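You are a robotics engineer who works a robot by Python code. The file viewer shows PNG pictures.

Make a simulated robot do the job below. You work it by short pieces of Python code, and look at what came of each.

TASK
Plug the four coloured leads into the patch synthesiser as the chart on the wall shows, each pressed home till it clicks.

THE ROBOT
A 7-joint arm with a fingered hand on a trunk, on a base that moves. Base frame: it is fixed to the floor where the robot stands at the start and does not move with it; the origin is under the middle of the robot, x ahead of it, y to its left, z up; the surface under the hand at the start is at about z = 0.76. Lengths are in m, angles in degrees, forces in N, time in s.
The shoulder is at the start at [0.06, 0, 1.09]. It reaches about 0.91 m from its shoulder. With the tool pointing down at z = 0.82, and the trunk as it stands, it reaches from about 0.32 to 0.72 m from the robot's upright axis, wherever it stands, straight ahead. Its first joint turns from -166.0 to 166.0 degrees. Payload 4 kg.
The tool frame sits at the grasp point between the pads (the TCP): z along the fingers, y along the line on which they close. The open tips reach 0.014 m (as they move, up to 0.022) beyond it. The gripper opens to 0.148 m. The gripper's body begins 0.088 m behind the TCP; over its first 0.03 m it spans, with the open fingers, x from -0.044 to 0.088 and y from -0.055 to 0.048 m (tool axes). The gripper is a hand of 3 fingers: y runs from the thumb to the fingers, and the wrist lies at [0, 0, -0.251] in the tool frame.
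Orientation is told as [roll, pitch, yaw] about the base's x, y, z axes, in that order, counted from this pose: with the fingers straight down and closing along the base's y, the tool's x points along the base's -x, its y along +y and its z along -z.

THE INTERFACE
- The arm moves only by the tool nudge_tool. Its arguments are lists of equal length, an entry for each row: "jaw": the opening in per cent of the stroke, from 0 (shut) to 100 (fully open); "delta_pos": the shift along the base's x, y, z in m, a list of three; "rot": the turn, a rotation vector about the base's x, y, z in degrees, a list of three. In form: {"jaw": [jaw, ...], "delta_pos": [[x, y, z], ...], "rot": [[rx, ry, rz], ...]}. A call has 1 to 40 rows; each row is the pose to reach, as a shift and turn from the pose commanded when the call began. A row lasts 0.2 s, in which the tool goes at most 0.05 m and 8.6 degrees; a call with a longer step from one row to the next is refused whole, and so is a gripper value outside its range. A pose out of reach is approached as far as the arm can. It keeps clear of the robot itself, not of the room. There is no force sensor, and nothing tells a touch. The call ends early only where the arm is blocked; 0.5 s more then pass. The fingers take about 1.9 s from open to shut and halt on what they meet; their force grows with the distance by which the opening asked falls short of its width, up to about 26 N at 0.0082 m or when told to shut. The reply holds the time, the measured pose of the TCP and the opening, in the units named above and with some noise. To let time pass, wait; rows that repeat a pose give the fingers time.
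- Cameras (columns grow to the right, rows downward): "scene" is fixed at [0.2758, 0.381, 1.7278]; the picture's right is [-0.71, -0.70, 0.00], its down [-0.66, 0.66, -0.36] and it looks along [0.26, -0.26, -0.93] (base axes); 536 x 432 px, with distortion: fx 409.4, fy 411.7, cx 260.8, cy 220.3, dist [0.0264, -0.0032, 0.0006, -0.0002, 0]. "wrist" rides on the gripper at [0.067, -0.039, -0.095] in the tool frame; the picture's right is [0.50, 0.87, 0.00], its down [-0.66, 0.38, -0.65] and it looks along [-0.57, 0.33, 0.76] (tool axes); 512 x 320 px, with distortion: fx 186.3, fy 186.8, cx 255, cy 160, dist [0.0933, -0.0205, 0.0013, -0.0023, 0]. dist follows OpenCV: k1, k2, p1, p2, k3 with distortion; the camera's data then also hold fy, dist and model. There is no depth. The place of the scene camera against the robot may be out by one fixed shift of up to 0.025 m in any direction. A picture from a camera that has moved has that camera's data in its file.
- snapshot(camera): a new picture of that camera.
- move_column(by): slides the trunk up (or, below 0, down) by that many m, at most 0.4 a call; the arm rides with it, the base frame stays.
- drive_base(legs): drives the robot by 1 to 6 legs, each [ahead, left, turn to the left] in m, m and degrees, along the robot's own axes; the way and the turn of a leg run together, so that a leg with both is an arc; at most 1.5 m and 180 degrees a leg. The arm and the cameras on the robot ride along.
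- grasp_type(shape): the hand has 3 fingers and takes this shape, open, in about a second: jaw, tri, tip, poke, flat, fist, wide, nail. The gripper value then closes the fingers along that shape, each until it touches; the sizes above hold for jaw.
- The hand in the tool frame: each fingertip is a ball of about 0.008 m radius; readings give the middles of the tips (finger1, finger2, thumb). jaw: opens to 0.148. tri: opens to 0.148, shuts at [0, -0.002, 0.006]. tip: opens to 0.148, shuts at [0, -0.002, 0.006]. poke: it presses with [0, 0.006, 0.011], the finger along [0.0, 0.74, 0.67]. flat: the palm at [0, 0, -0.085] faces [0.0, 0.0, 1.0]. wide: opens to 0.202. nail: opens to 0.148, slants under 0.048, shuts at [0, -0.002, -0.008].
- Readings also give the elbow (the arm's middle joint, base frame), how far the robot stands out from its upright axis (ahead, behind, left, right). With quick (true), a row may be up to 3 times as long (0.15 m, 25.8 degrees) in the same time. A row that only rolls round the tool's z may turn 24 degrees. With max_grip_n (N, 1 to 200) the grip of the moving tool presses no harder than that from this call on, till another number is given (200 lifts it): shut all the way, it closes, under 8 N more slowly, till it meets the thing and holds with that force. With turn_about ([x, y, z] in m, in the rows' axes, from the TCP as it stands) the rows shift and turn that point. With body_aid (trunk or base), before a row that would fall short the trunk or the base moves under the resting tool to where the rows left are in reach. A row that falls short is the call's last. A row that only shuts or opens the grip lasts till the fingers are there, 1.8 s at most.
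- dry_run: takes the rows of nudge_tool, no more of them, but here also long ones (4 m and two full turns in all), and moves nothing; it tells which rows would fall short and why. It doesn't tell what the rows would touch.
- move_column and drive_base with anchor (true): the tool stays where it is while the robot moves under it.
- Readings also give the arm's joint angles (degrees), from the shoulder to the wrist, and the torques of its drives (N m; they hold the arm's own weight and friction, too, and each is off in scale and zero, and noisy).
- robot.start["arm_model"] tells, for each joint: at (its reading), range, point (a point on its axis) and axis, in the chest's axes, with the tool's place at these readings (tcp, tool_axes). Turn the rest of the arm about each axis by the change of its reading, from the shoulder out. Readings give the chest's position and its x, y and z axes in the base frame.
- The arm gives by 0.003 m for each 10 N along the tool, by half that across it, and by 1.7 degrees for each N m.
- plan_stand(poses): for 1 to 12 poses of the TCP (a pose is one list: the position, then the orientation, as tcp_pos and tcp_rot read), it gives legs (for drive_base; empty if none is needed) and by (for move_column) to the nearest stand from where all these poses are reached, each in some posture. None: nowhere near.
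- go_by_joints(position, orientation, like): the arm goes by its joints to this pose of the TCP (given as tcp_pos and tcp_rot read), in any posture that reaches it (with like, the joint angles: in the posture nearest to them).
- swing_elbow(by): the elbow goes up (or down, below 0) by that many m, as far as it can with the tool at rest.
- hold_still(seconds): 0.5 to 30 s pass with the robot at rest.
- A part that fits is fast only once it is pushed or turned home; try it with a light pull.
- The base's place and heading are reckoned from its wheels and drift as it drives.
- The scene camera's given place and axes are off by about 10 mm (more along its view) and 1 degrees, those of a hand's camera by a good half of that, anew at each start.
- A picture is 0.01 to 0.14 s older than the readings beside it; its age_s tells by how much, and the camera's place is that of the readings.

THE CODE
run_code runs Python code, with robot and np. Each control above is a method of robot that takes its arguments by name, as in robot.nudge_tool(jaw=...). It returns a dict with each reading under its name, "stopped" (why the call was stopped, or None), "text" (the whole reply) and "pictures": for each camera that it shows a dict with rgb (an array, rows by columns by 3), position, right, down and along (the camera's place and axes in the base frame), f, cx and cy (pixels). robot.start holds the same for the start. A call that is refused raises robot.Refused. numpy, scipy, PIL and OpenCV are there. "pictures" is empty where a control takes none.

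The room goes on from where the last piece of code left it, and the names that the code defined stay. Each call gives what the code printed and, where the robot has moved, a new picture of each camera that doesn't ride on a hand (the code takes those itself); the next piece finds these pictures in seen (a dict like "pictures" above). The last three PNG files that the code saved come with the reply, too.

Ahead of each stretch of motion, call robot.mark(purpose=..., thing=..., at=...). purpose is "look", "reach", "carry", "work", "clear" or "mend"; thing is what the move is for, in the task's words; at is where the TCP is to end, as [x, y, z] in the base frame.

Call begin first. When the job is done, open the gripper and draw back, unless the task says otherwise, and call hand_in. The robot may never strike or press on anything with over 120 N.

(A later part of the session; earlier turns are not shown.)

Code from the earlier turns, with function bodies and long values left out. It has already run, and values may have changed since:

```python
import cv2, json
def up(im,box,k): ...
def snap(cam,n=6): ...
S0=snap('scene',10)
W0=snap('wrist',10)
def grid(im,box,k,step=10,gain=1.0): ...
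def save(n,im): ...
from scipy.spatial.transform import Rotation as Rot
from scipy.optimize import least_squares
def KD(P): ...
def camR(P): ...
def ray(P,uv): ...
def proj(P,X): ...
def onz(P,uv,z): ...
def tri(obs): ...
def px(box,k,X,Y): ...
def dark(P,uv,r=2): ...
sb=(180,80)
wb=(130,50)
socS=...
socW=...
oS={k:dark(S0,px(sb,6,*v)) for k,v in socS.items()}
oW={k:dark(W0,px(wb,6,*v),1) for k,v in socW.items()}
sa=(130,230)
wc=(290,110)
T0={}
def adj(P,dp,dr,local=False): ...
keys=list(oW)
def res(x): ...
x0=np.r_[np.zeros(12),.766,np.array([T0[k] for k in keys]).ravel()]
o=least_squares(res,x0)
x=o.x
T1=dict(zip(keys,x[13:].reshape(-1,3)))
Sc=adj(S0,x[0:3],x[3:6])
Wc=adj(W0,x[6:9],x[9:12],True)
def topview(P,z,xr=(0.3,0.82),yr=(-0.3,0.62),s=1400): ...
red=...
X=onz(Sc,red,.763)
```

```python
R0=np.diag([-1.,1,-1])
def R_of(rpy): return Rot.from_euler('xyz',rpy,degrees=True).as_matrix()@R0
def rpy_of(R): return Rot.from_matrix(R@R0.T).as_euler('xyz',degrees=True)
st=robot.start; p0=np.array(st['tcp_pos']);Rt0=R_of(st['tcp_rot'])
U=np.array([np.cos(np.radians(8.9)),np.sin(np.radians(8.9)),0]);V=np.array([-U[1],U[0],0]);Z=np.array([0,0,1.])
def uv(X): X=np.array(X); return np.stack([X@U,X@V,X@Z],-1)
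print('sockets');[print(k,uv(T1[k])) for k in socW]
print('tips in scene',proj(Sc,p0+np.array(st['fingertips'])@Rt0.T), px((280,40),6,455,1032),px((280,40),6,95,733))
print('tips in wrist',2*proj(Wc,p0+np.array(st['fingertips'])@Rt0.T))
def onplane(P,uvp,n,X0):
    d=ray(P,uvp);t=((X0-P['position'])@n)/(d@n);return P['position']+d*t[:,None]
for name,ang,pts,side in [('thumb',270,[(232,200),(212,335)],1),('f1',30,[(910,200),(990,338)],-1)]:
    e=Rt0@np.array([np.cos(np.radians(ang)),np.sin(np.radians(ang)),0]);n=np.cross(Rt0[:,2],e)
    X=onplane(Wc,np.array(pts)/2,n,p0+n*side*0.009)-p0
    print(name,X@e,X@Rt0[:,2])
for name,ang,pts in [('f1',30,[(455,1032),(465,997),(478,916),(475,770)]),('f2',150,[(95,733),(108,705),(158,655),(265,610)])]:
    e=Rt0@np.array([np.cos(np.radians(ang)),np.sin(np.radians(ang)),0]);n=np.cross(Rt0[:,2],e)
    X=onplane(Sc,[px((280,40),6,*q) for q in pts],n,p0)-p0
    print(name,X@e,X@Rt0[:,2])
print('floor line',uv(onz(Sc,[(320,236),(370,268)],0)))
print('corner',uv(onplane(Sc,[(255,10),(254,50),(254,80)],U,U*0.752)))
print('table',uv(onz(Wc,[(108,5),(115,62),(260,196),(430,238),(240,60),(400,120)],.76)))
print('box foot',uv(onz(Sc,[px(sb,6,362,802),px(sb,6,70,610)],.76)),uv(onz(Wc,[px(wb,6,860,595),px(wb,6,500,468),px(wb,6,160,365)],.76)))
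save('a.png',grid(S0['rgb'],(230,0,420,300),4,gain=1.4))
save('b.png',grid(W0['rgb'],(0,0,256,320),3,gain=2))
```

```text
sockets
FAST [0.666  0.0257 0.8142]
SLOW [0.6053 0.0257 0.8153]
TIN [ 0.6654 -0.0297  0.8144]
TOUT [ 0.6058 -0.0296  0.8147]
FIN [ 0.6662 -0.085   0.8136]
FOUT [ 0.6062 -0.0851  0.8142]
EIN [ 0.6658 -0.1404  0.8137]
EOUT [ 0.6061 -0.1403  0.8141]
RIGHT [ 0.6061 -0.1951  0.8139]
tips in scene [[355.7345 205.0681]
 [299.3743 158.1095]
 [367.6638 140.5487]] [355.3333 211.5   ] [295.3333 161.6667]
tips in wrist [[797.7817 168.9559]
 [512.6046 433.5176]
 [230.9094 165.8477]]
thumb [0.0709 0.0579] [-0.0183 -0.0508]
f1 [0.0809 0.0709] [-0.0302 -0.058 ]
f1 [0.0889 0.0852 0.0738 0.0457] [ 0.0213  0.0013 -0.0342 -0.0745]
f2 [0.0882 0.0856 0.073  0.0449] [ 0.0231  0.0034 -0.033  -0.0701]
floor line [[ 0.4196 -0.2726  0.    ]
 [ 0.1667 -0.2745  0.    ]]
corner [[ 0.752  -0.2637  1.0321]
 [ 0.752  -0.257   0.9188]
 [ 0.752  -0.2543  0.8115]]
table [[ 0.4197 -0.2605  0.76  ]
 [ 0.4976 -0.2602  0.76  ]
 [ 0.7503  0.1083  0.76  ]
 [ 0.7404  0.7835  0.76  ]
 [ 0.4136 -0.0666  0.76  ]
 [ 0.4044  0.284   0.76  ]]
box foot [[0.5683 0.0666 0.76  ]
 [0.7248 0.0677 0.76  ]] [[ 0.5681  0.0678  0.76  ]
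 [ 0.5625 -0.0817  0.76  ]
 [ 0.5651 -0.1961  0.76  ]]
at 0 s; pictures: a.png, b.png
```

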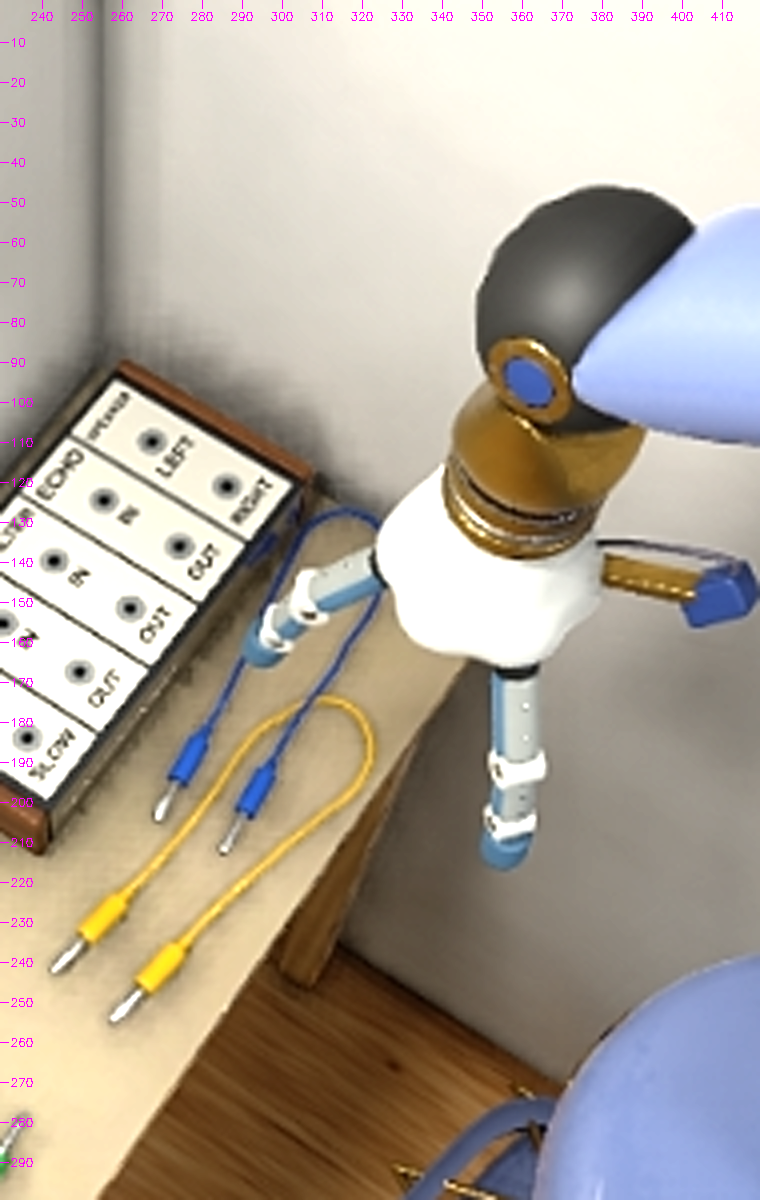

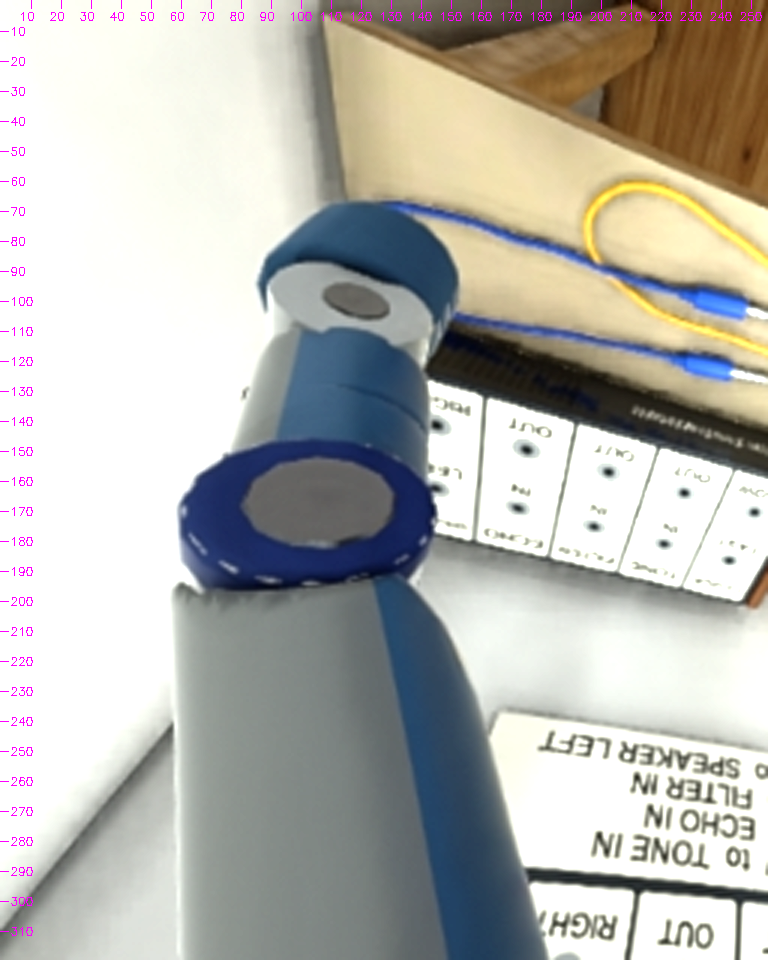

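```python
AM=robot.start['arm_model'];qa=np.radians(AM['at']);AP=np.array(AM['point']);AA=np.array(AM['axis']);AA/=np.linalg.norm(AA,axis=1)[:,None]
QL=np.radians(AM['range'])
def fk(q,chest=np.array([0.0007,-0.0004,1.0896]),Rc=np.eye(3)):
    R=Rc.copy();t=np.array(chest,float);pts=[];axs=[]
    for i in range(7):
        pts.append(R@AP[i]+t);axs.append(R@AA[i])
        Ri=Rot.from_rotvec(AA[i]*(q[i]-qa[i])).as_matrix()
        t=t+R@(AP[i]-Ri@AP[i]);R=R@Ri
    return R@np.array(AM['tcp'])+t,R@np.array(AM['tool_axes']).T,np.array(pts),np.array(axs)
def ik(p,R,q0,chest=np.array([0.0007,-0.0004,1.0896])):
    def f(q):
        a,b,pts,_=fk(q,chest)
        return np.r_[(a-p)*100,Rot.from_matrix(b@R.T).as_rotvec()*20,(q-q0)*0.05,q[2]*0.05]
    o=least_squares(f,np.clip(q0,QL[:,0]+1e-3,QL[:,1]-1e-3),bounds=(QL[:,0],QL[:,1]))
    return o.x,np.linalg.norm(o.fun[:6])
TOP={'thumb':270,'f1':30,'f2':150}
def toolR(p,n,th,top='thumb'):
    th=np.radians(th);p=np.array(p,float);p/=np.linalg.norm(p);n=np.array(n,float);n-=p*(n@p);n/=np.linalg.norm(n)
    z=np.cos(th)*p-np.sin(th)*n;e=np.sin(th)*p+np.cos(th)*n;g=np.cross(z,e);a=np.radians(TOP[top])
    return np.c_[np.cos(a)*e-np.sin(a)*g,np.sin(a)*e+np.cos(a)*g,z]
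def pinch_pt(top='thumb',r=0.0171):
    a=np.radians(TOP[top]);return np.array([-np.cos(a)*r/2,-np.sin(a)*r/2,0.006])
def hdir(deg): return np.array([np.cos(np.radians(deg)),np.sin(np.radians(deg)),0])
def path_ik(pa,Ra,pb,Rb,q,chest,n=8):
    rv=Rot.from_matrix(Rb@Ra.T).as_rotvec()
    for s in np.linspace(0,1,n+1)[1:]:
        q,e=ik(pa+(pb-pa)*s,Rot.from_rotvec(rv*s).as_matrix()@Ra,q,chest)
    return q,e
for chest in [np.array([0,0,1.09]),np.array([-0.02,0.15,1.09])]:
  print('chest',chest)
  for c,th in [('g2',35),('r1',35),('y2',35),('b2',50)]:
    for top in ['thumb','f1']:
        p=T1[c+'tip']-T1[c+'r'];p[2]=0;p/=np.linalg.norm(p)
        R=toolR(p,Z,th,top);tcp=T1[c+'r']+p*0.011-R@pinch_pt(top)
        q,e=path_ik(p0,Rt0,tcp,R,qa,chest)
        print(c,top,'pick',np.degrees(q).round(0),round(e,2),'wrist uv',uv(tcp-R[:,2]*.251))
        for lean in [190,140]:
            R2=toolR(-Z,hdir(lean),35,top);t2=T1['FOUT']+Z*.06-R2@pinch_pt(top)
            q2,e=path_ik(tcp,R,t2,R2,q,chest);print('    lean',lean,np.degrees(q2).round(0),round(e,2),'turn',np.degrees(Rot.from_matrix(R2@R.T).magnitude()).round())
```

```text
chest [0.   0.   1.09]
g2 thumb pick [-59.  84.  -1.  44. -34.  96. -34.] 0.0 wrist uv [0.4576 0.4618 0.9212]
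    lean 190 [  9.  34.   8. 118. -28.  -7.  15.] 0.0 turn 122.0
    lean 140 [-33.  41. -24. 108. -46.  19.  99.] 0.0 turn 154.0
g2 f1 pick [ -58.   84.    2.   44.  -38.   97. -153.] 0.0 wrist uv [0.4576 0.4618 0.9212]
    lean 190 [   9.   34.    8.  118.  -29.   -7. -104.] 0.0 turn 122.0
    lean 140 [-32.  41. -23. 108. -47.  19. -20.] 0.0 turn 154.0
r1 thumb pick [-56.  86.  -3.  40. -58.  68. -61.] 0.0 wrist uv [0.4921 0.4387 0.9217]
    lean 190 [  2.  34.  -0. 118. -47. -10.  36.] 0.0 turn 150.0
    lean 140 [ -52.   52.  -51.  108. -150.  -16. -146.] 0.0 turn 175.0
r1 f1 pick [ -45.   85.   26.   48.  -90.   76. -172.] 0.94 wrist uv [0.4921 0.4387 0.9217]
    lean 190 [ -1.  34.  -5. 118. -53. -11. -76.] 0.0 turn 150.0
    lean 140 [ -84.  109.  -62.  127. -164.   33. -172.] 16.64 turn 175.0
y2 thumb pick [  8.  58.   1. 112.  73.  57.  11.] 0.0 wrist uv [ 0.4379 -0.1222  0.9221]
    lean 190 [ 20.  36.  21. 118.  22.  -7. -39.] 0.0 turn 125.0
    lean 140 [-44.  46. -40. 108.  -9.  14.  68.] 0.0 turn 99.0
y2 f1 pick [  13.   59.    6.  112.   70.   53. -107.] 0.0 wrist uv [ 0.4379 -0.1222  0.9221]
    lean 190 [  20.   36.   20.  118.   21.   -7. -158.] 0.0 turn 125.0
    lean 140 [-44.  46. -39. 108. -10.  14. -51.] 0.0 turn 99.0
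b2 thumb pick [13. 57. -4. 96. 44. 60. 25.] 0.0 wrist uv [ 0.4986 -0.2085  0.9696]
    lean 190 [ 17.  35.  17. 118.   8.  -6. -24.] 0.0 turn 108.0
    lean 140 [-42.  45. -36. 108. -21.  15.  78.] 0.0 turn 81.0
b2 f1 pick [ 17.  57.   2.  96.  39.  57. -91.] 0.0 wrist uv [ 0.4986 -0.2085  0.9696]
    lean 190 [  17.   35.   17.  118.    7.   -6. -142.] 0.0 turn 108.0
    lean 140 [-41.  45. -35. 108. -23.  15. -40.] 0.0 turn 81.0
chest [-0.02  0.15  1.09]
g2 thumb pick [-49.  67.  -1.  85. -44.  73. -24.] 0.0 wrist uv [0.4576 0.4618 0.9212]
    lean 190 [ 47.  44.  33. 107. -18.   5. -21.] 0.0 turn 122.0
    lean 140 [-12.  42. -23. 106. -45.   9.  82.] 0.0 turn 154.0
g2 f1 pick [ -45.   67.    4.   85.  -48.   75. -142.] 0.0 wrist uv [0.4576 0.4618 0.9212]
    lean 190 [  47.   44.   33.  107.  -19.    5. -139.] 0.0 turn 122.0
    lean 140 [-12.  42. -22. 106. -47.   9. -36.] 0.0 turn 154.0
r1 thumb pick [-47.  68.  -5.  81. -77.  51. -39.] 0.0 wrist uv [0.4921 0.4387 0.9217]
    lean 190 [ 50.  46.  37. 107. -45.   7.   5.] 0.0 turn 150.0
    lean 140 [ -22.   46.  -35.  106. -164.   -7. -154.] 0.0 turn 175.0
r1 f1 pick [ -44.   68.   -0.   81.  -81.   53. -158.] 0.0 wrist uv [0.4921 0.4387 0.9217]
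    lean 190 [  50.   46.   37.  107.  -46.    7. -115.] 0.0 turn 150.0
    lean 140 [ -61.  118.  -68.  126. -164.   53. -172.] 16.41 turn 175.0
y2 thumb pick [24. 62. -3. 98. 54. 68. 18.] 0.0 wrist uv [ 0.4379 -0.1222  0.9221]
    lean 190 [ 42.  42.  26. 107.  29.   5. -65.] 0.0 turn 125.0
    lean 140 [-20.  45. -32. 106.  -1.   6.  42.] 0.0 turn 99.0
y2 f1 pick [ 29.  62.   3.  98.  49.  64. -99.] 0.0 wrist uv [ 0.4379 -0.1222  0.9221]
    lean 190 [  44.   43.   28.  107.   15.    5. -172.] 0.0 turn 125.0
    lean 140 [-19.  44. -32. 106.  -3.   6. -77.] 0.0 turn 99.0
b2 thumb pick [27. 66. -5. 74. 32. 75. 26.] 0.0 wrist uv [ 0.4986 -0.2085  0.9696]
    lean 190 [ 43.  43.  28. 107.  18.   5. -54.] 0.0 turn 108.0
    lean 140 [-18.  44. -31. 106. -10.   6.  50.] 0.0 turn 81.0
b2 f1 pick [ 30.  66.   1.  74.  28.  73. -91.] 0.0 wrist uv [ 0.4986 -0.2085  0.9696]
    lean 190 [  44.   43.   28.  107.   15.    5. -172.] 0.0 turn 108.0
    lean 140 [-18.  44. -30. 106. -11.   6. -68.] 0.0 turn 81.0
at 0 s; pictures: none, as the robot has not moved
```

```python
for chest in [np.array([0,0,.94]),np.array([0,0,.86])]:
  print('chest',chest)
  q0,e=ik(p0,Rt0,qa,chest);print(np.degrees(q0).round(),e)
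  for c,th in [('g2',35),('r1',35),('y2',35),('b2',50)]:
    for top in ['thumb']:
        p=T1[c+'tip']-T1[c+'r'];p[2]=0;p/=np.linalg.norm(p)
        R=toolR(p,Z,th,top);tcp=T1[c+'r']+p*0.011-R@pinch_pt(top)
        q,e=path_ik(p0,Rt0,tcp,R,q0,chest)
        print(c,top,'pick',np.degrees(q).round(0),round(e,2),'elbow uv',uv(fk(q,chest)[2][3]))
        for lean in [190,150]:
            R2=toolR(-Z,hdir(lean),35,top);t2=T1['FOUT']+Z*.06-R2@pinch_pt(top)
            q2,e=path_ik(tcp,R,t2,R2,q,chest);print('    lean',lean,np.degrees(q2).round(0),round(e,2),'elbow uv',uv(fk(q2,chest)[2][3]))
c='g2';p=T1[c+'tip']-T1[c+'r'];p[2]=0;p/=np.linalg.norm(p)
R=toolR(p,Z,35);tcp=T1[c+'r']+p*0.011-R@pinch_pt()
d=robot.dry_run(jaw=[30],delta_pos=[list(tcp-p0)],rot=[list(np.degrees(Rot.from_matrix(R@Rt0.T).as_rotvec()))]);print(d)
```

```text
chest [0.   0.   0.94]
[ -6.  -4.  -3. 101.  -0.  84. -87.] 0.00010956190620667692
g2 thumb pick [-59.  64.  -0.  56. -36. 102. -39.] 0.0 elbow uv [0.2647 0.235  1.0531]
    lean 190 [  9.  16.   7. 113.  17.  17. -27.] 0.0 elbow uv [ 0.1811 -0.043   1.2543]
    lean 150 [-20.  20. -10. 107. -38.  31.  71.] 0.0 elbow uv [0.2056 0.0134 1.2447]
r1 thumb pick [-56.  66.  -2.  53. -58.  71. -67.] 0.0 elbow uv [0.2805 0.2245 1.0452]
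    lean 190 [ 11.  16.  10. 113.  15.  17. -25.] 0.0 elbow uv [ 0.1804 -0.0468  1.2542]
    lean 150 [-18.  20.  -8. 107. -40.  32.  72.] 0.0 elbow uv [0.2058 0.0097 1.2449]
y2 thumb pick [  5.  35.  -3. 120.  66.  64.  28.] 0.0 elbow uv [ 0.2728 -0.0659  1.1968]
    lean 190 [  7.  16.   5. 113.  19.  18. -29.] 0.0 elbow uv [ 0.1816 -0.0403  1.2544]
    lean 150 [-20.  20. -10. 107. -39.  32.  71.] 0.0 elbow uv [0.2057 0.0128 1.2447]
b2 thumb pick [12. 38. -5. 99. 39. 72. 36.] 0.0 elbow uv [ 0.2797 -0.0955  1.1824]
    lean 190 [  9.  16.   7. 113.  17.  17. -27.] 0.0 elbow uv [ 0.181  -0.0435  1.2543]
    lean 150 [-18.  20.  -8. 107. -40.  32.  72.] 0.0 elbow uv [0.2058 0.0096 1.2449]
chest [0.   0.   0.86]
[ -6.  -3.  -3.  85.  -0.  98. -87.] 0.0002015191707838206
g2 thumb pick [-59.  58.  -0.  55. -37. 109. -43.] 0.0 elbow uv [0.255  0.2227 1.01  ]
    lean 190 [  0.  10.  -2. 106.  15.  31. -23.] 0.0 elbow uv [ 0.1507 -0.0257  1.1858]
    lean 150 [-18.  14.  -7. 100. -31.  43.  60.] 0.0 elbow uv [0.1759 0.0044 1.1778]
r1 thumb pick [-55.  59.  -1.  52. -56.  76. -74.] 0.0 elbow uv [0.2713 0.2133 1.0018]
    lean 190 [  1.  10.  -2. 106.  15.  31. -23.] 0.0 elbow uv [ 0.1506 -0.0262  1.1858]
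    lean 150 [-17.  14.  -7. 100. -31.  43.  60.] 0.0 elbow uv [0.1759 0.0036 1.1778]
y2 thumb pick [  5.  23.  -3. 119.  61.  70.  40.] 0.0 elbow uv [ 0.2215 -0.051   1.1545]
    lean 190 [  4.  10.   1. 106.  13.  31. -22.] 0.0 elbow uv [ 0.15   -0.0288  1.1858]
    lean 150 [-15.  14.  -3. 100. -32.  43.  61.] 0.0 elbow uv [0.1761 0.     1.1779]
b2 thumb pick [11. 30. -5. 96. 36. 80. 43.] 0.0 elbow uv [ 0.2466 -0.0825  1.1326]
    lean 190 [  5.  10.   3. 106.  13.  31. -21.] 0.0 elbow uv [ 0.1498 -0.03    1.1858]
    lean 150 [-14.  14.  -2. 100. -33.  43.  61.] 0.0 elbow uv [ 0.1761 -0.0012  1.1779]
{'stopped': None, 'text': 'every row is in reach\nfingertips at the last pose, as now bent (base frame): [[0.354, 0.329, 0.74], [0.492, 0.362, 0.74], [0.439, 0.277, 0.841]]', 'every row is in reach': '', 'fingertips at the last pose, as now bent (base frame)': [[0.354, 0.329, 0.74], [0.492, 0.362, 0.74], [0.439, 0.277, 0.841]], 'pictures': {}}
at 0 s; pictures: scene
```

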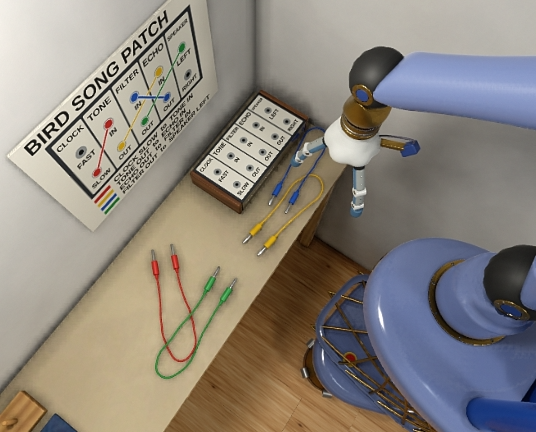

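```python
robot.mark(purpose='reach',thing='blue lead',at=[0.396,0.016,0.878])
r=robot.move_column(by=-0.15);print(r['text'])
W1=snap('wrist',6);S1=snap('scene',6);r1=r
save('a.png',grid(W1['rgb'],(0,0,512,320),2.5,step=20,gain=1.3))
save('b.png',grid(S1['rgb'],(260,100,420,290),6))
```

```text
time_s: 2.3
tcp_pos: [0.3956, 0.0163, 0.8774]
tcp_rot: [0.1, 0.0, 0.1]
width: 0.1481
shape: jaw
fingertips: [[0.0709, 0.0413, 0.0055], [-0.0706, 0.0409, 0.0058], [0.0003, -0.0819, 0.0059]]
joint angles: [-5.9, 1.6, -3.1, 121.8, 0.1, 56.6, -87.3]
joint torques: [0.23, -7.33, -0.42, -5.51, -0.01, -0.09, -0.11]
elbow: [0.1069, 0.0052, 1.277]
trunk travel left (down, up): [-0.375, 0.215]
robot x, y, heading: [-0.0035, 0.0006, 0.0]
stands out: [0.478, 0.285, 0.335, 0.261]
chest position: [-0.0005, -0.0001, 0.9419]
chest axes: [[1.0, 0.0, -0.0001], [0.0, 1.0, -0.0001], [0.0001, 0.0001, 1.0]]
at 2 s; pictures: scene, a.png, b.png
```

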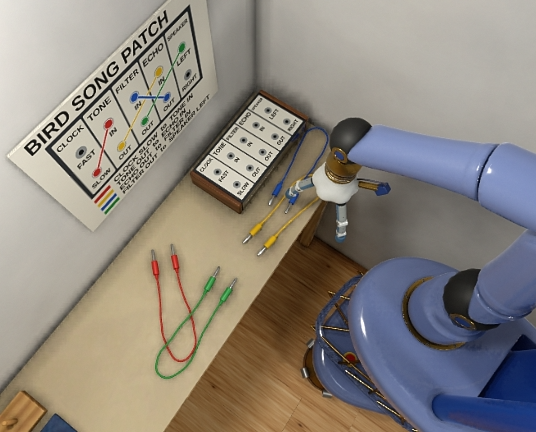

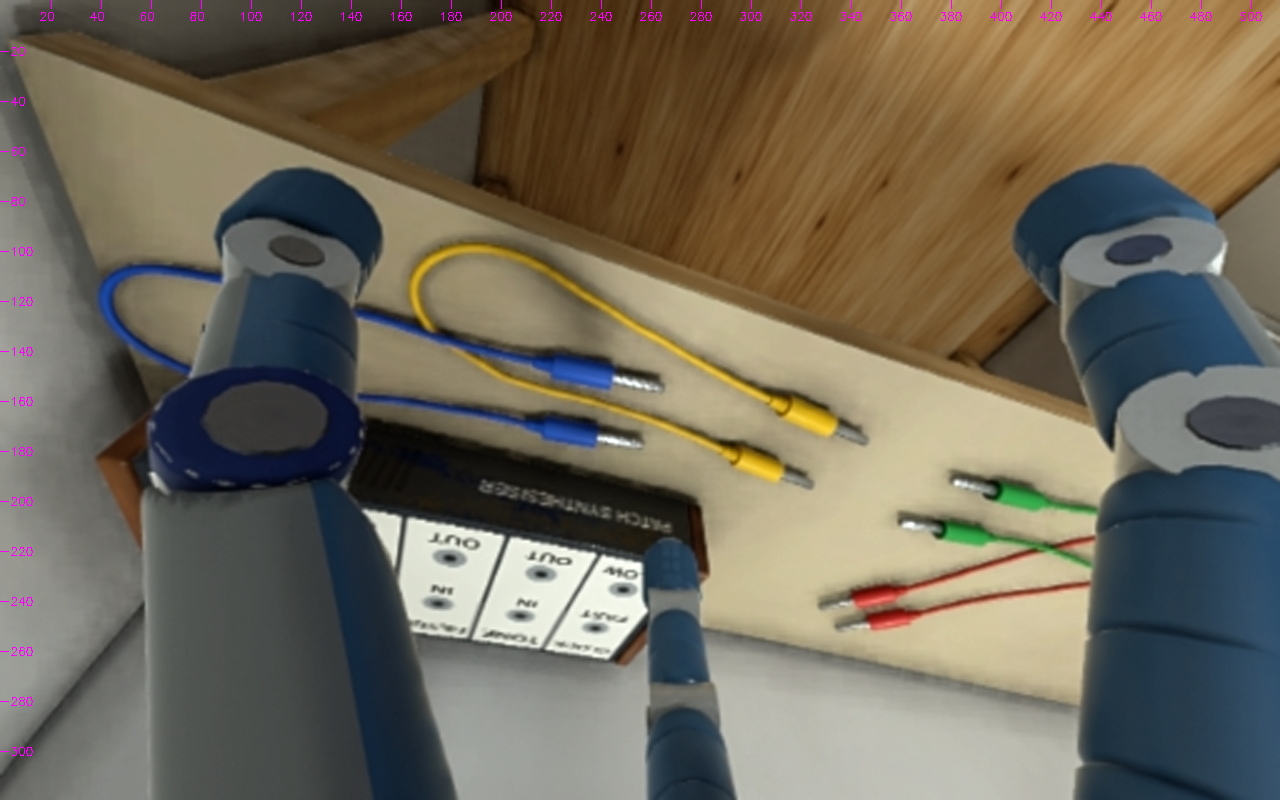

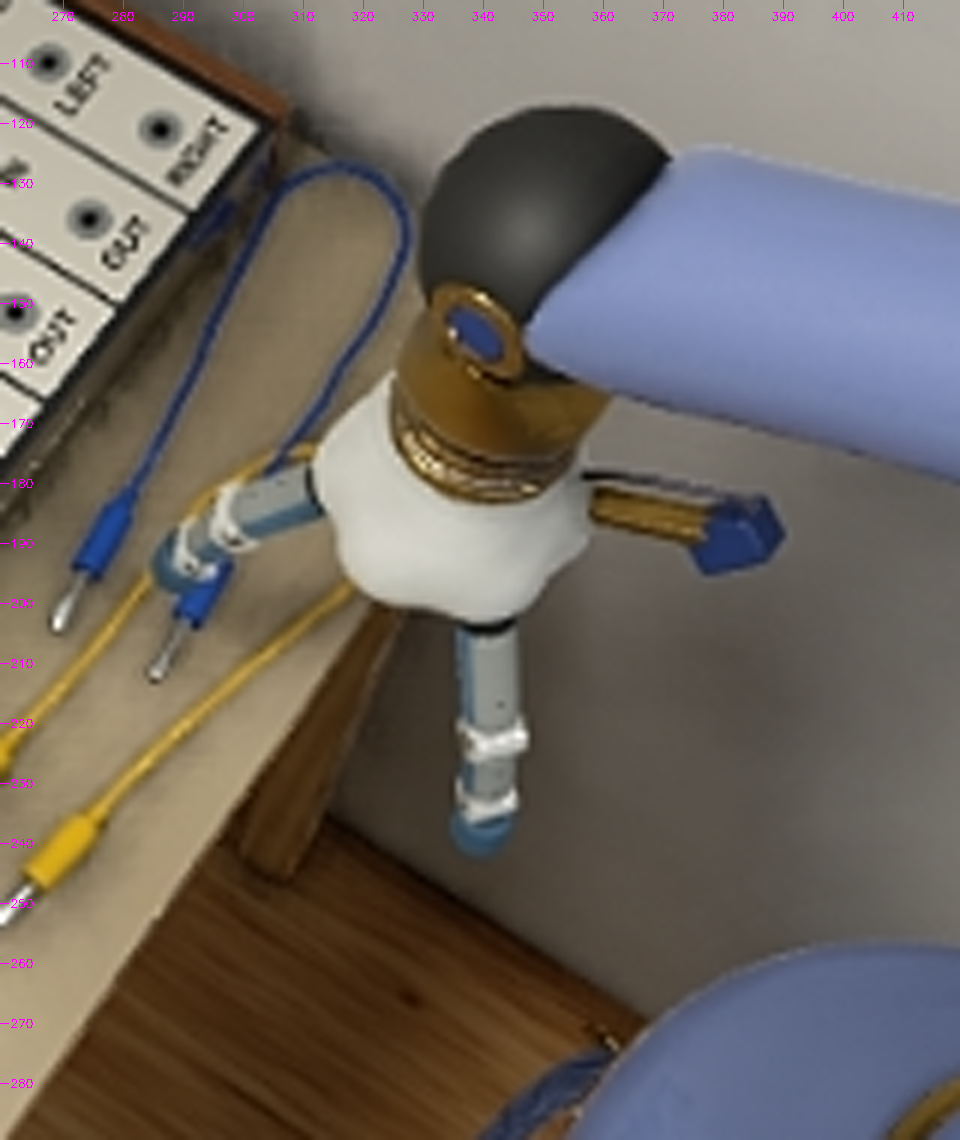

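```python
SOCK={'FAST':(1,0),'SLOW':(0,0),'TIN':(1,1),'TOUT':(0,1),'FIN':(1,2),'FOUT':(0,2),'EIN':(1,3),'EOUT':(0,3),'LEFT':(1,4),'RIGHT':(0,4)}
def sock_xyz(g,k):
    i,j=SOCK[k];u=hdir(np.degrees(g[3]));v=np.array([-u[1],u[0],0]);return g[:3]+u*i*g[4]-v*j*g[5]
views=[]  # (cam,P,{name:uv})
views.append(('s',S0,dict(oS)));views.append(('w',W0,dict(oW)))
o1={k:dark(W1,px((0,0),2.5,*v),1) for k,v in {'FOUT':(449,558),'FIN':(438,603),'TOUT':(541,574),'TIN':(521,616),'SLOW':(622,590),'FAST':(595,628)}.items()}
views.append(('w',W1,o1))
save('a.png',grid(W1['rgb'],(195,130,360,205),7,gain=1.3));save('b.png',grid(W1['rgb'],(315,180,435,260),8,gain=1.3))
```

```text
at 2 s; pictures: a.png, b.png
```

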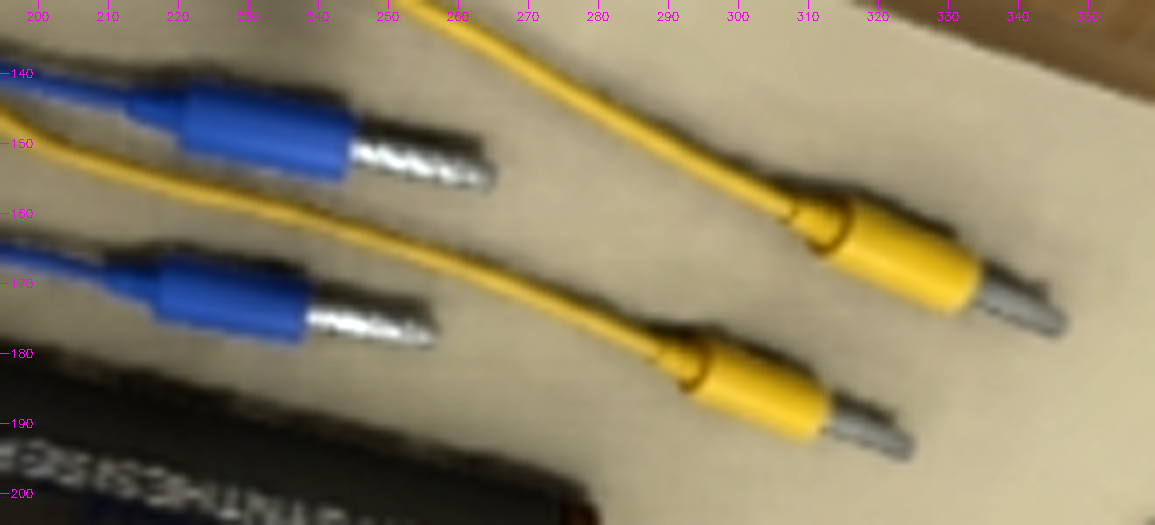

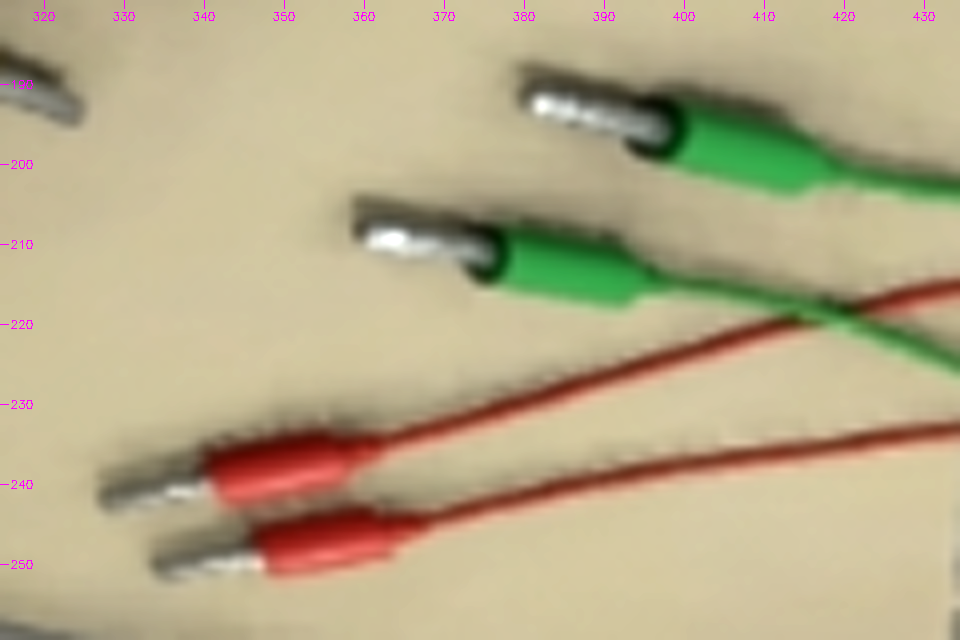

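```python
b=(195,130)
o1.update({k:px(b,7,*v) for k,v in {'b2tip':(495,177),'b2f':(350,150),'b2r':(183,117),'b1tip':(438,335),'b1f':(306,312),'b1r':(157,286),'y2tip':(1066,326),'y2f':(968,283),'y2r':(828,226),'y1tip':(912,450),'y1f':(820,413),'y1r':(692,366)}.items()})
b=(315,180)
o1.update({k:px(b,8,*v) for k,v in {'g2tip':(523,100),'g2f':(655,128),'g1tip':(357,233),'g1f':(485,252),'r2tip':(98,497),'r1tip':(150,570)}.items()})
tipobs=[(S0,p0+Rt0@np.array(st['fingertips'][0]),px((280,40),6,456,1028)),(S0,p0+Rt0@np.array(st['fingertips'][1]),px((280,40),6,97,732)),
 (S1,np.array(r1['tcp_pos'])+Rt0@np.array(st['fingertips'][0]),px((260,100),6,481,829)),(S1,np.array(r1['tcp_pos'])+Rt0@np.array(st['fingertips'][1]),px((260,100),6,180,563))]
CAL={'x':np.r_[x[:12],.767,T1['SLOW'],np.radians(8.9),.06,.055],'pts':{k:T1[k] for k in T1 if k not in SOCK}}
def BA(verbose=True):
    names=sorted({k for _,_,o in views for k in o if k not in SOCK and k in CAL['pts']})
    nv=len(views)
    def f(x,rep=False):
        g=x[13:19];X=dict(zip(names,x[19:19+3*len(names)].reshape(-1,3)));X.update({k:sock_xyz(g,k) for k in SOCK})
        jit=x[19+3*len(names):].reshape(-1,6)
        r=[x[0:3]/.018,x[3:6]/.012,x[6:9]/.004,x[9:12]/.007,[(x[12]-.767)/.005],(jit[:,:3]/.0004).ravel(),(jit[:,3:]/.0012).ravel()]
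        for (c,P,o),j in zip(views,jit):
            Q=adj(P,x[0:3],x[3:6]) if c=='s' else adj(P,x[6:9]+j[:3],x[9:12]+j[3:],True)
            ks=[k for k in o if k in X]
            e=proj(Q,[X[k] for k in ks])-np.array([o[k] for k in ks])
            if rep: print(c,len(ks),'rms',np.sqrt((e**2).mean()).round(2),'jit',j[:3]*1000,np.degrees(j[3:]).round(2))
            r.append((e/np.array([.2 if k in SOCK else .6 for k in ks])[:,None]).ravel())
        for P,Xt,u_ in tipobs:
            e=proj(adj(P,x[0:3],x[3:6]),Xt)[0]-u_;r.append(e/1.0)
            if rep: print('tip',e)
        r.append([(X[k][2]-x[12])/.0007 for k in names if k[1] in '12'])
        return np.concatenate(r)
    x0=np.r_[CAL['x'],np.array([CAL['pts'][k] for k in names]).ravel(),np.zeros(6*nv)]
    o=least_squares(f,x0,loss='soft_l1',f_scale=2,x_scale=0.001);x=o.x
    CAL['x']=x[:19];CAL['pts'].update(dict(zip(names,x[19:19+3*len(names)].reshape(-1,3))))
    if verbose:
        f(x,True);sd=np.sqrt(np.diag(np.linalg.inv(o.jac.T@o.jac)))[:19]
        print('scene',x[:3],np.degrees(x[3:6]),'wrist',x[6:9],np.degrees(x[9:12]));print('zplug',x[12],'grid',x[13:19]);print('sd',sd)
def cs(P): return adj(P,CAL['x'][0:3],CAL['x'][3:6])
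def cw(P): return adj(P,CAL['x'][6:9],CAL['x'][9:12],True)
def sock(k): return sock_xyz(CAL['x'][13:19],k)
BA()
for k in ['b2tip','b2f','b2r','b1f','b1r']: print(k,CAL['pts'][k])
```

```text
s 36 rms 0.29 jit [-0.  0. -0.] [ 0. -0. -0.]
w 35 rms 0.22 jit [-0.0482 -0.2791 -0.1232] [ 0.04 -0.   -0.02]
w 24 rms 0.2 jit [-0.0107  0.2713  0.1498] [-0.05  0.    0.01]
tip [-1.0835 -0.9419]
tip [ 0.8789 -0.0165]
tip [-0.6254 -0.8478]
tip [1.1239 1.4824]
scene [-0.0188 -0.0019 -0.0185] [ 0.2019  0.7622 -0.7695] wrist [-0.0087 -0.0007  0.0027] [-0.2059 -0.0637 -0.1012]
zplug 0.7722041947580676 grid [0.5919 0.1073 0.8199 0.1556 0.0581 0.0539]
sd [0.0058 0.0047 0.0057 0.0053 0.0068 0.0062 0.0024 0.0025 0.0026 0.0029 0.0044 0.0047 0.0035 0.0021 0.0024 0.0034 0.0063 0.0004 0.0003]
b2tip [0.4687 0.0639 0.772 ]
b2f [0.4765 0.0354 0.7722]
b2r [0.4856 0.0043 0.7723]
b1f [0.5214 0.0482 0.7721]
b1r [0.5302 0.0171 0.7722]
at 2 s; pictures: none, as the robot has not moved
```

```python
from scipy.spatial.transform import Slerp
from scipy.interpolate import PchipInterpolator
CMD={'p':np.array([0.396,0.016,0.8777]),'R':Rt0.copy(),'j':100.}
LAST={'r':r1}
def plan(wps,v=0.035,w=7.5,nmin=2,ease=True,dj=10.):
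    """wps: list of (p,R,jaw); smooth path through them"""
    ps=[CMD['p']]+[np.array(a[0],float) for a in wps];Rs=[CMD['R']]+[a[1] for a in wps];js=[CMD['j']]+[a[2] for a in wps]
    t=[0]
    for i in range(len(wps)):
        t.append(t[-1]+max(np.linalg.norm(ps[i+1]-ps[i])/v,np.degrees(Rot.from_matrix(Rs[i+1]@Rs[i].T).magnitude())/w,abs(js[i+1]-js[i])/dj,0.3))
    fp=PchipInterpolator(t,np.array(ps));sl=Slerp(t,Rot.from_matrix(np.array(Rs)))
    n=max(nmin,int(np.ceil(t[-1]+(1.5 if ease else 0))))
    while True:
        wt=np.ones(n)
        if ease and n>=4: wt[0]=wt[-1]=.4;wt[1]=wt[-2]=.85
        s=np.minimum(np.cumsum(wt)/wt.sum()*t[-1],t[-1])
        P=fp(s);R=sl(s);J=np.interp(s,t,js)
        Rall=Rot.from_matrix(np.concatenate([[CMD['R']],R.as_matrix()]))
        if np.linalg.norm(np.diff(np.vstack([CMD['p'],P]),axis=0),axis=1).max()<.049 and np.degrees((Rall[1:]*Rall[:-1].inv()).magnitude()).max()<8.5: break
        n+=1
    return [(P[i],R[i].as_matrix(),float(J[i])) for i in range(n)]
def rows_args(rows):
    return dict(jaw=[float(j) for _,_,j in rows],delta_pos=[[float(a) for a in p-CMD['p']] for p,_,_ in rows],rot=[[float(a) for a in np.degrees(Rot.from_matrix(R@CMD['R'].T).as_rotvec())] for _,R,_ in rows])
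def brief(r):
    p=np.array(r['tcp_pos']);R=R_of(r['tcp_rot'])
    print('t',r['time_s'],'stop',r['stopped'],'tcp',p,'err mm',((p-CMD['p'])*1000).round(1),'rot err',np.degrees(Rot.from_matrix(R@CMD['R'].T).as_rotvec()).round(1),'w',r['width'])
    print('  tips',r['fingertips'],'\n  q',r['joint angles'],'tq',r['joint torques'],'elbow',r['elbow'],'chest',r['chest position'])
def run(rows,**kw):
    r=robot.nudge_tool(**rows_args(rows),**kw)
    CMD['p'],CMD['R'],CMD['j']=np.array(rows[-1][0]),rows[-1][1],rows[-1][2]
    LAST['r']=r;brief(r)
    if r['stopped']: print(r['text'])
    return r
def dry(rows): print(robot.dry_run(**rows_args(rows))['text'])
def pose(r=None):
    r=r or LAST['r'];return np.array(r['tcp_pos']),R_of(r['tcp_rot'])
pb=CAL['pts']['b2tip']-CAL['pts']['b2r'];pb[2]=0;pb/=np.linalg.norm(pb)
Rg=toolR(pb,Z,50);pin=CAL['pts']['b2r']+pb*0.011+np.array([0,.004,0]);tg=pin-Rg@pinch_pt()
pre=tg+Z*0.045+pb*0.0
print(pre,uv(pre-Rg[:,2]*.251))
rows=plan([(pre,Rg,14)]);print(len(rows));dry(rows)
print('min wrist v',min(uv(p-R[:,2]*.251)[1] for p,R,j in rows))
print('min tip z',[round(min((p+R@np.array([np.cos(a)*(.008+j*.00074),np.sin(a)*(.008+j*.00074),.006]))[2] for a in np.radians([30,150,270])),3) for p,R,j in rows])
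```

```text
[0.4818 0.0215 0.8274] [ 0.4987 -0.2135  1.0197]
24
every row is in reach
fingertips at the last pose, as now bent (base frame): [[0.557, 0.014, 0.796], [0.42, -0.024, 0.796], [0.463, 0.086, 0.875]]
min wrist v -0.21349640372814688
min tip z [np.float64(0.87), np.float64(0.865), np.float64(0.859), np.float64(0.854), np.float64(0.85), np.float64(0.845), np.float64(0.841), np.float64(0.837), np.float64(0.834), np.float64(0.831), np.float64(0.828), np.float64(0.826), np.float64(0.824), np.float64(0.823), np.float64(0.821), np.float64(0.821), np.float64(0.82), np.float64(0.819), np.float64(0.819), np.float64(0.818), np.float64(0.818), np.float64(0.818), np.float64(0.817), np.float64(0.817)]
at 2 s; pictures: scene
```

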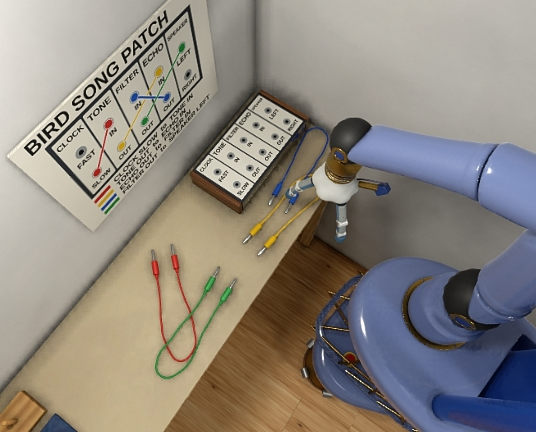

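```python
print(uv(tri([(cw(W0),np.array([108,5.])),(cw(W1),np.array([7.5,14.]))])[0]), uv(onz(cs(S0),[(320,236),(370,268)],0)))
Rg=toolR(pb,Z,52);tg=pin-Rg@pinch_pt();pre=tg+Z*0.04
robot.mark(purpose='reach',thing='blue lead',at=list(tg))
rows=plan([(pre,Rg,14)],w=8.2);r2=run(rows)
W2=snap('wrist',6);S2=snap('scene',6)
save('a.png',grid(W2['rgb'],(0,0,512,320),2.5,step=20,gain=1.3))
save('b.png',grid(S2['rgb'],(240,60,400,250),6))
```

```text
[ 0.4222 -0.2711  0.756 ] [[ 0.4178 -0.2901  0.    ]
 [ 0.1671 -0.2918  0.    ]]
t 7.3 stop None tcp [0.4815 0.0215 0.8211] err mm [-0.2 -0.3 -1.2] rot err [-0.   0.1  0.1] w 0.0198
  tips [[0.0121, 0.0058, 0.0037], [-0.0118, 0.0064, 0.005], [-0.0003, -0.0149, 0.0048]] 
  q [-1.9, 34.7, -23.3, 98.3, 43.5, 80.5, 34.1] tq [0.55, -15.33, -2.26, -4.78, 0.31, 0.55, -0.05] elbow [0.2803, -0.0054, 1.2001] chest [-0.0003, -0.0005, 0.9398]
at 7 s; pictures: scene, a.png, b.png
```

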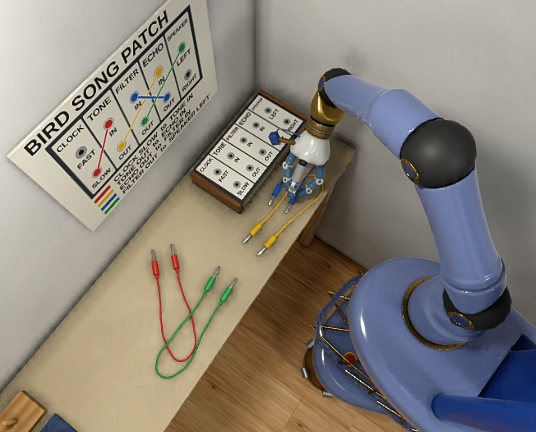

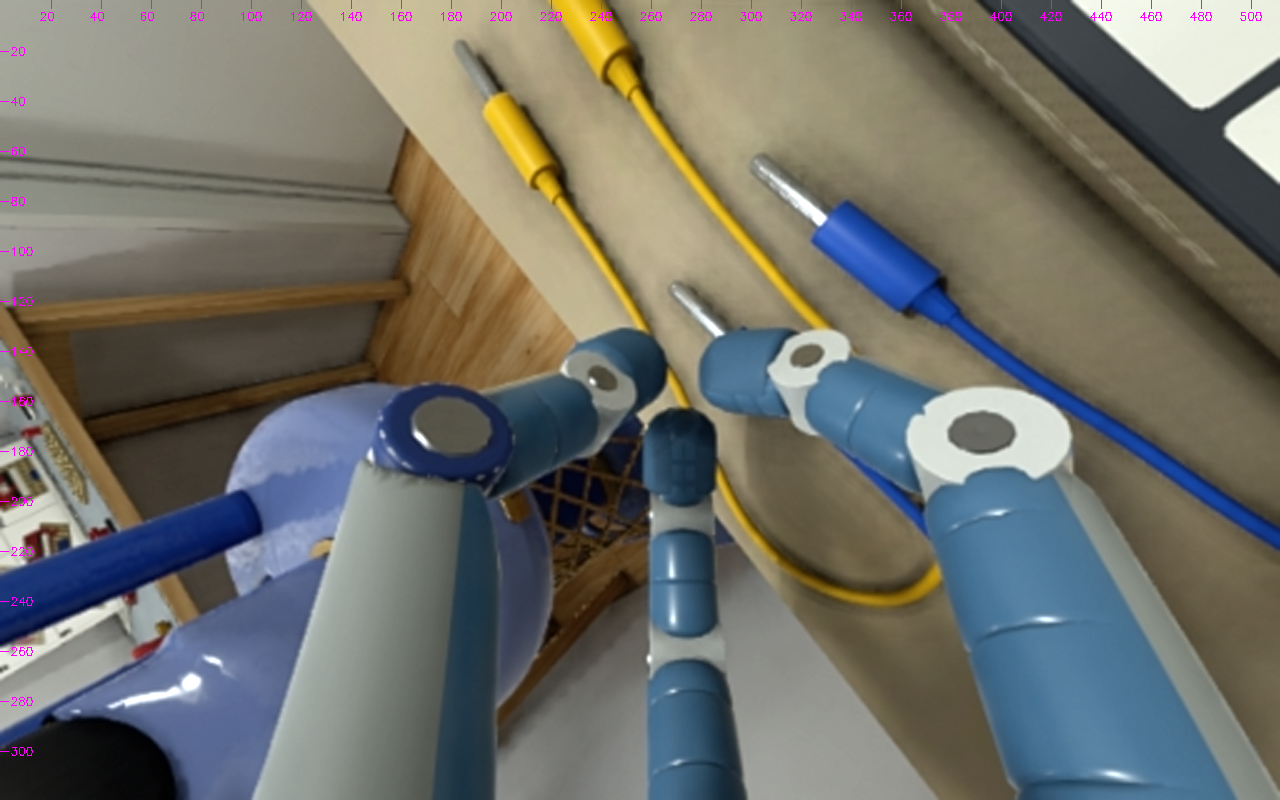

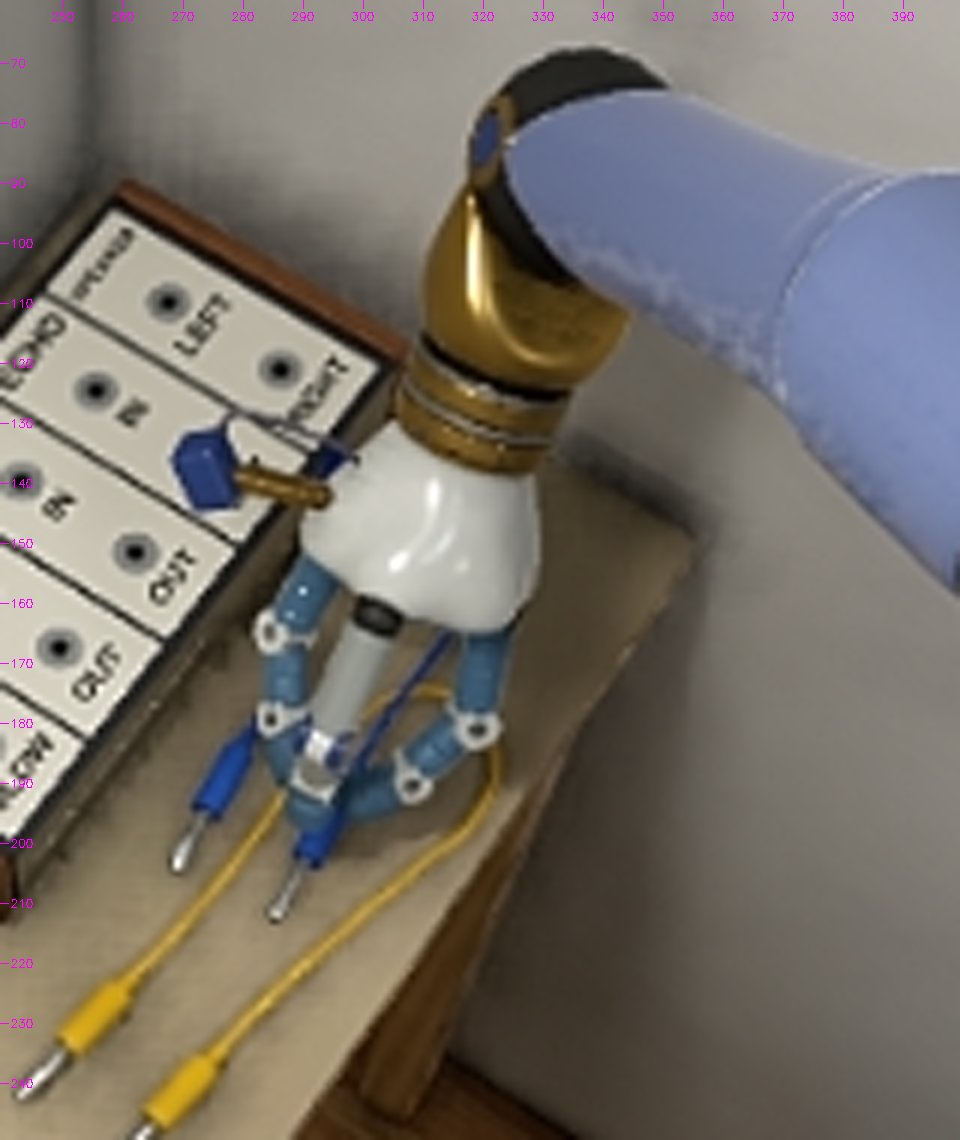

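```python
save('a.png',grid(W2['rgb'],(170,0,400,150),5,gain=1.3))
save('b.png',grid(W2['rgb'],(200,105,360,215),7,gain=1.6))
print(proj(cw(W2),[CAL['pts'][k] for k in ['b1tip','b1f','b1r','b2tip','y2tip','y2f','y2r','y1r']])*2.5)
```

```text
[[731.2609 138.1684]
 [807.8908 197.757 ]
 [899.2139 270.7896]
 [652.4386 266.0007]
 [435.318   27.0509]
 [473.7382  88.0339]
 [523.8801 159.792 ]
 [594.3499  44.3174]]
at 7 s; pictures: a.png, b.png
```

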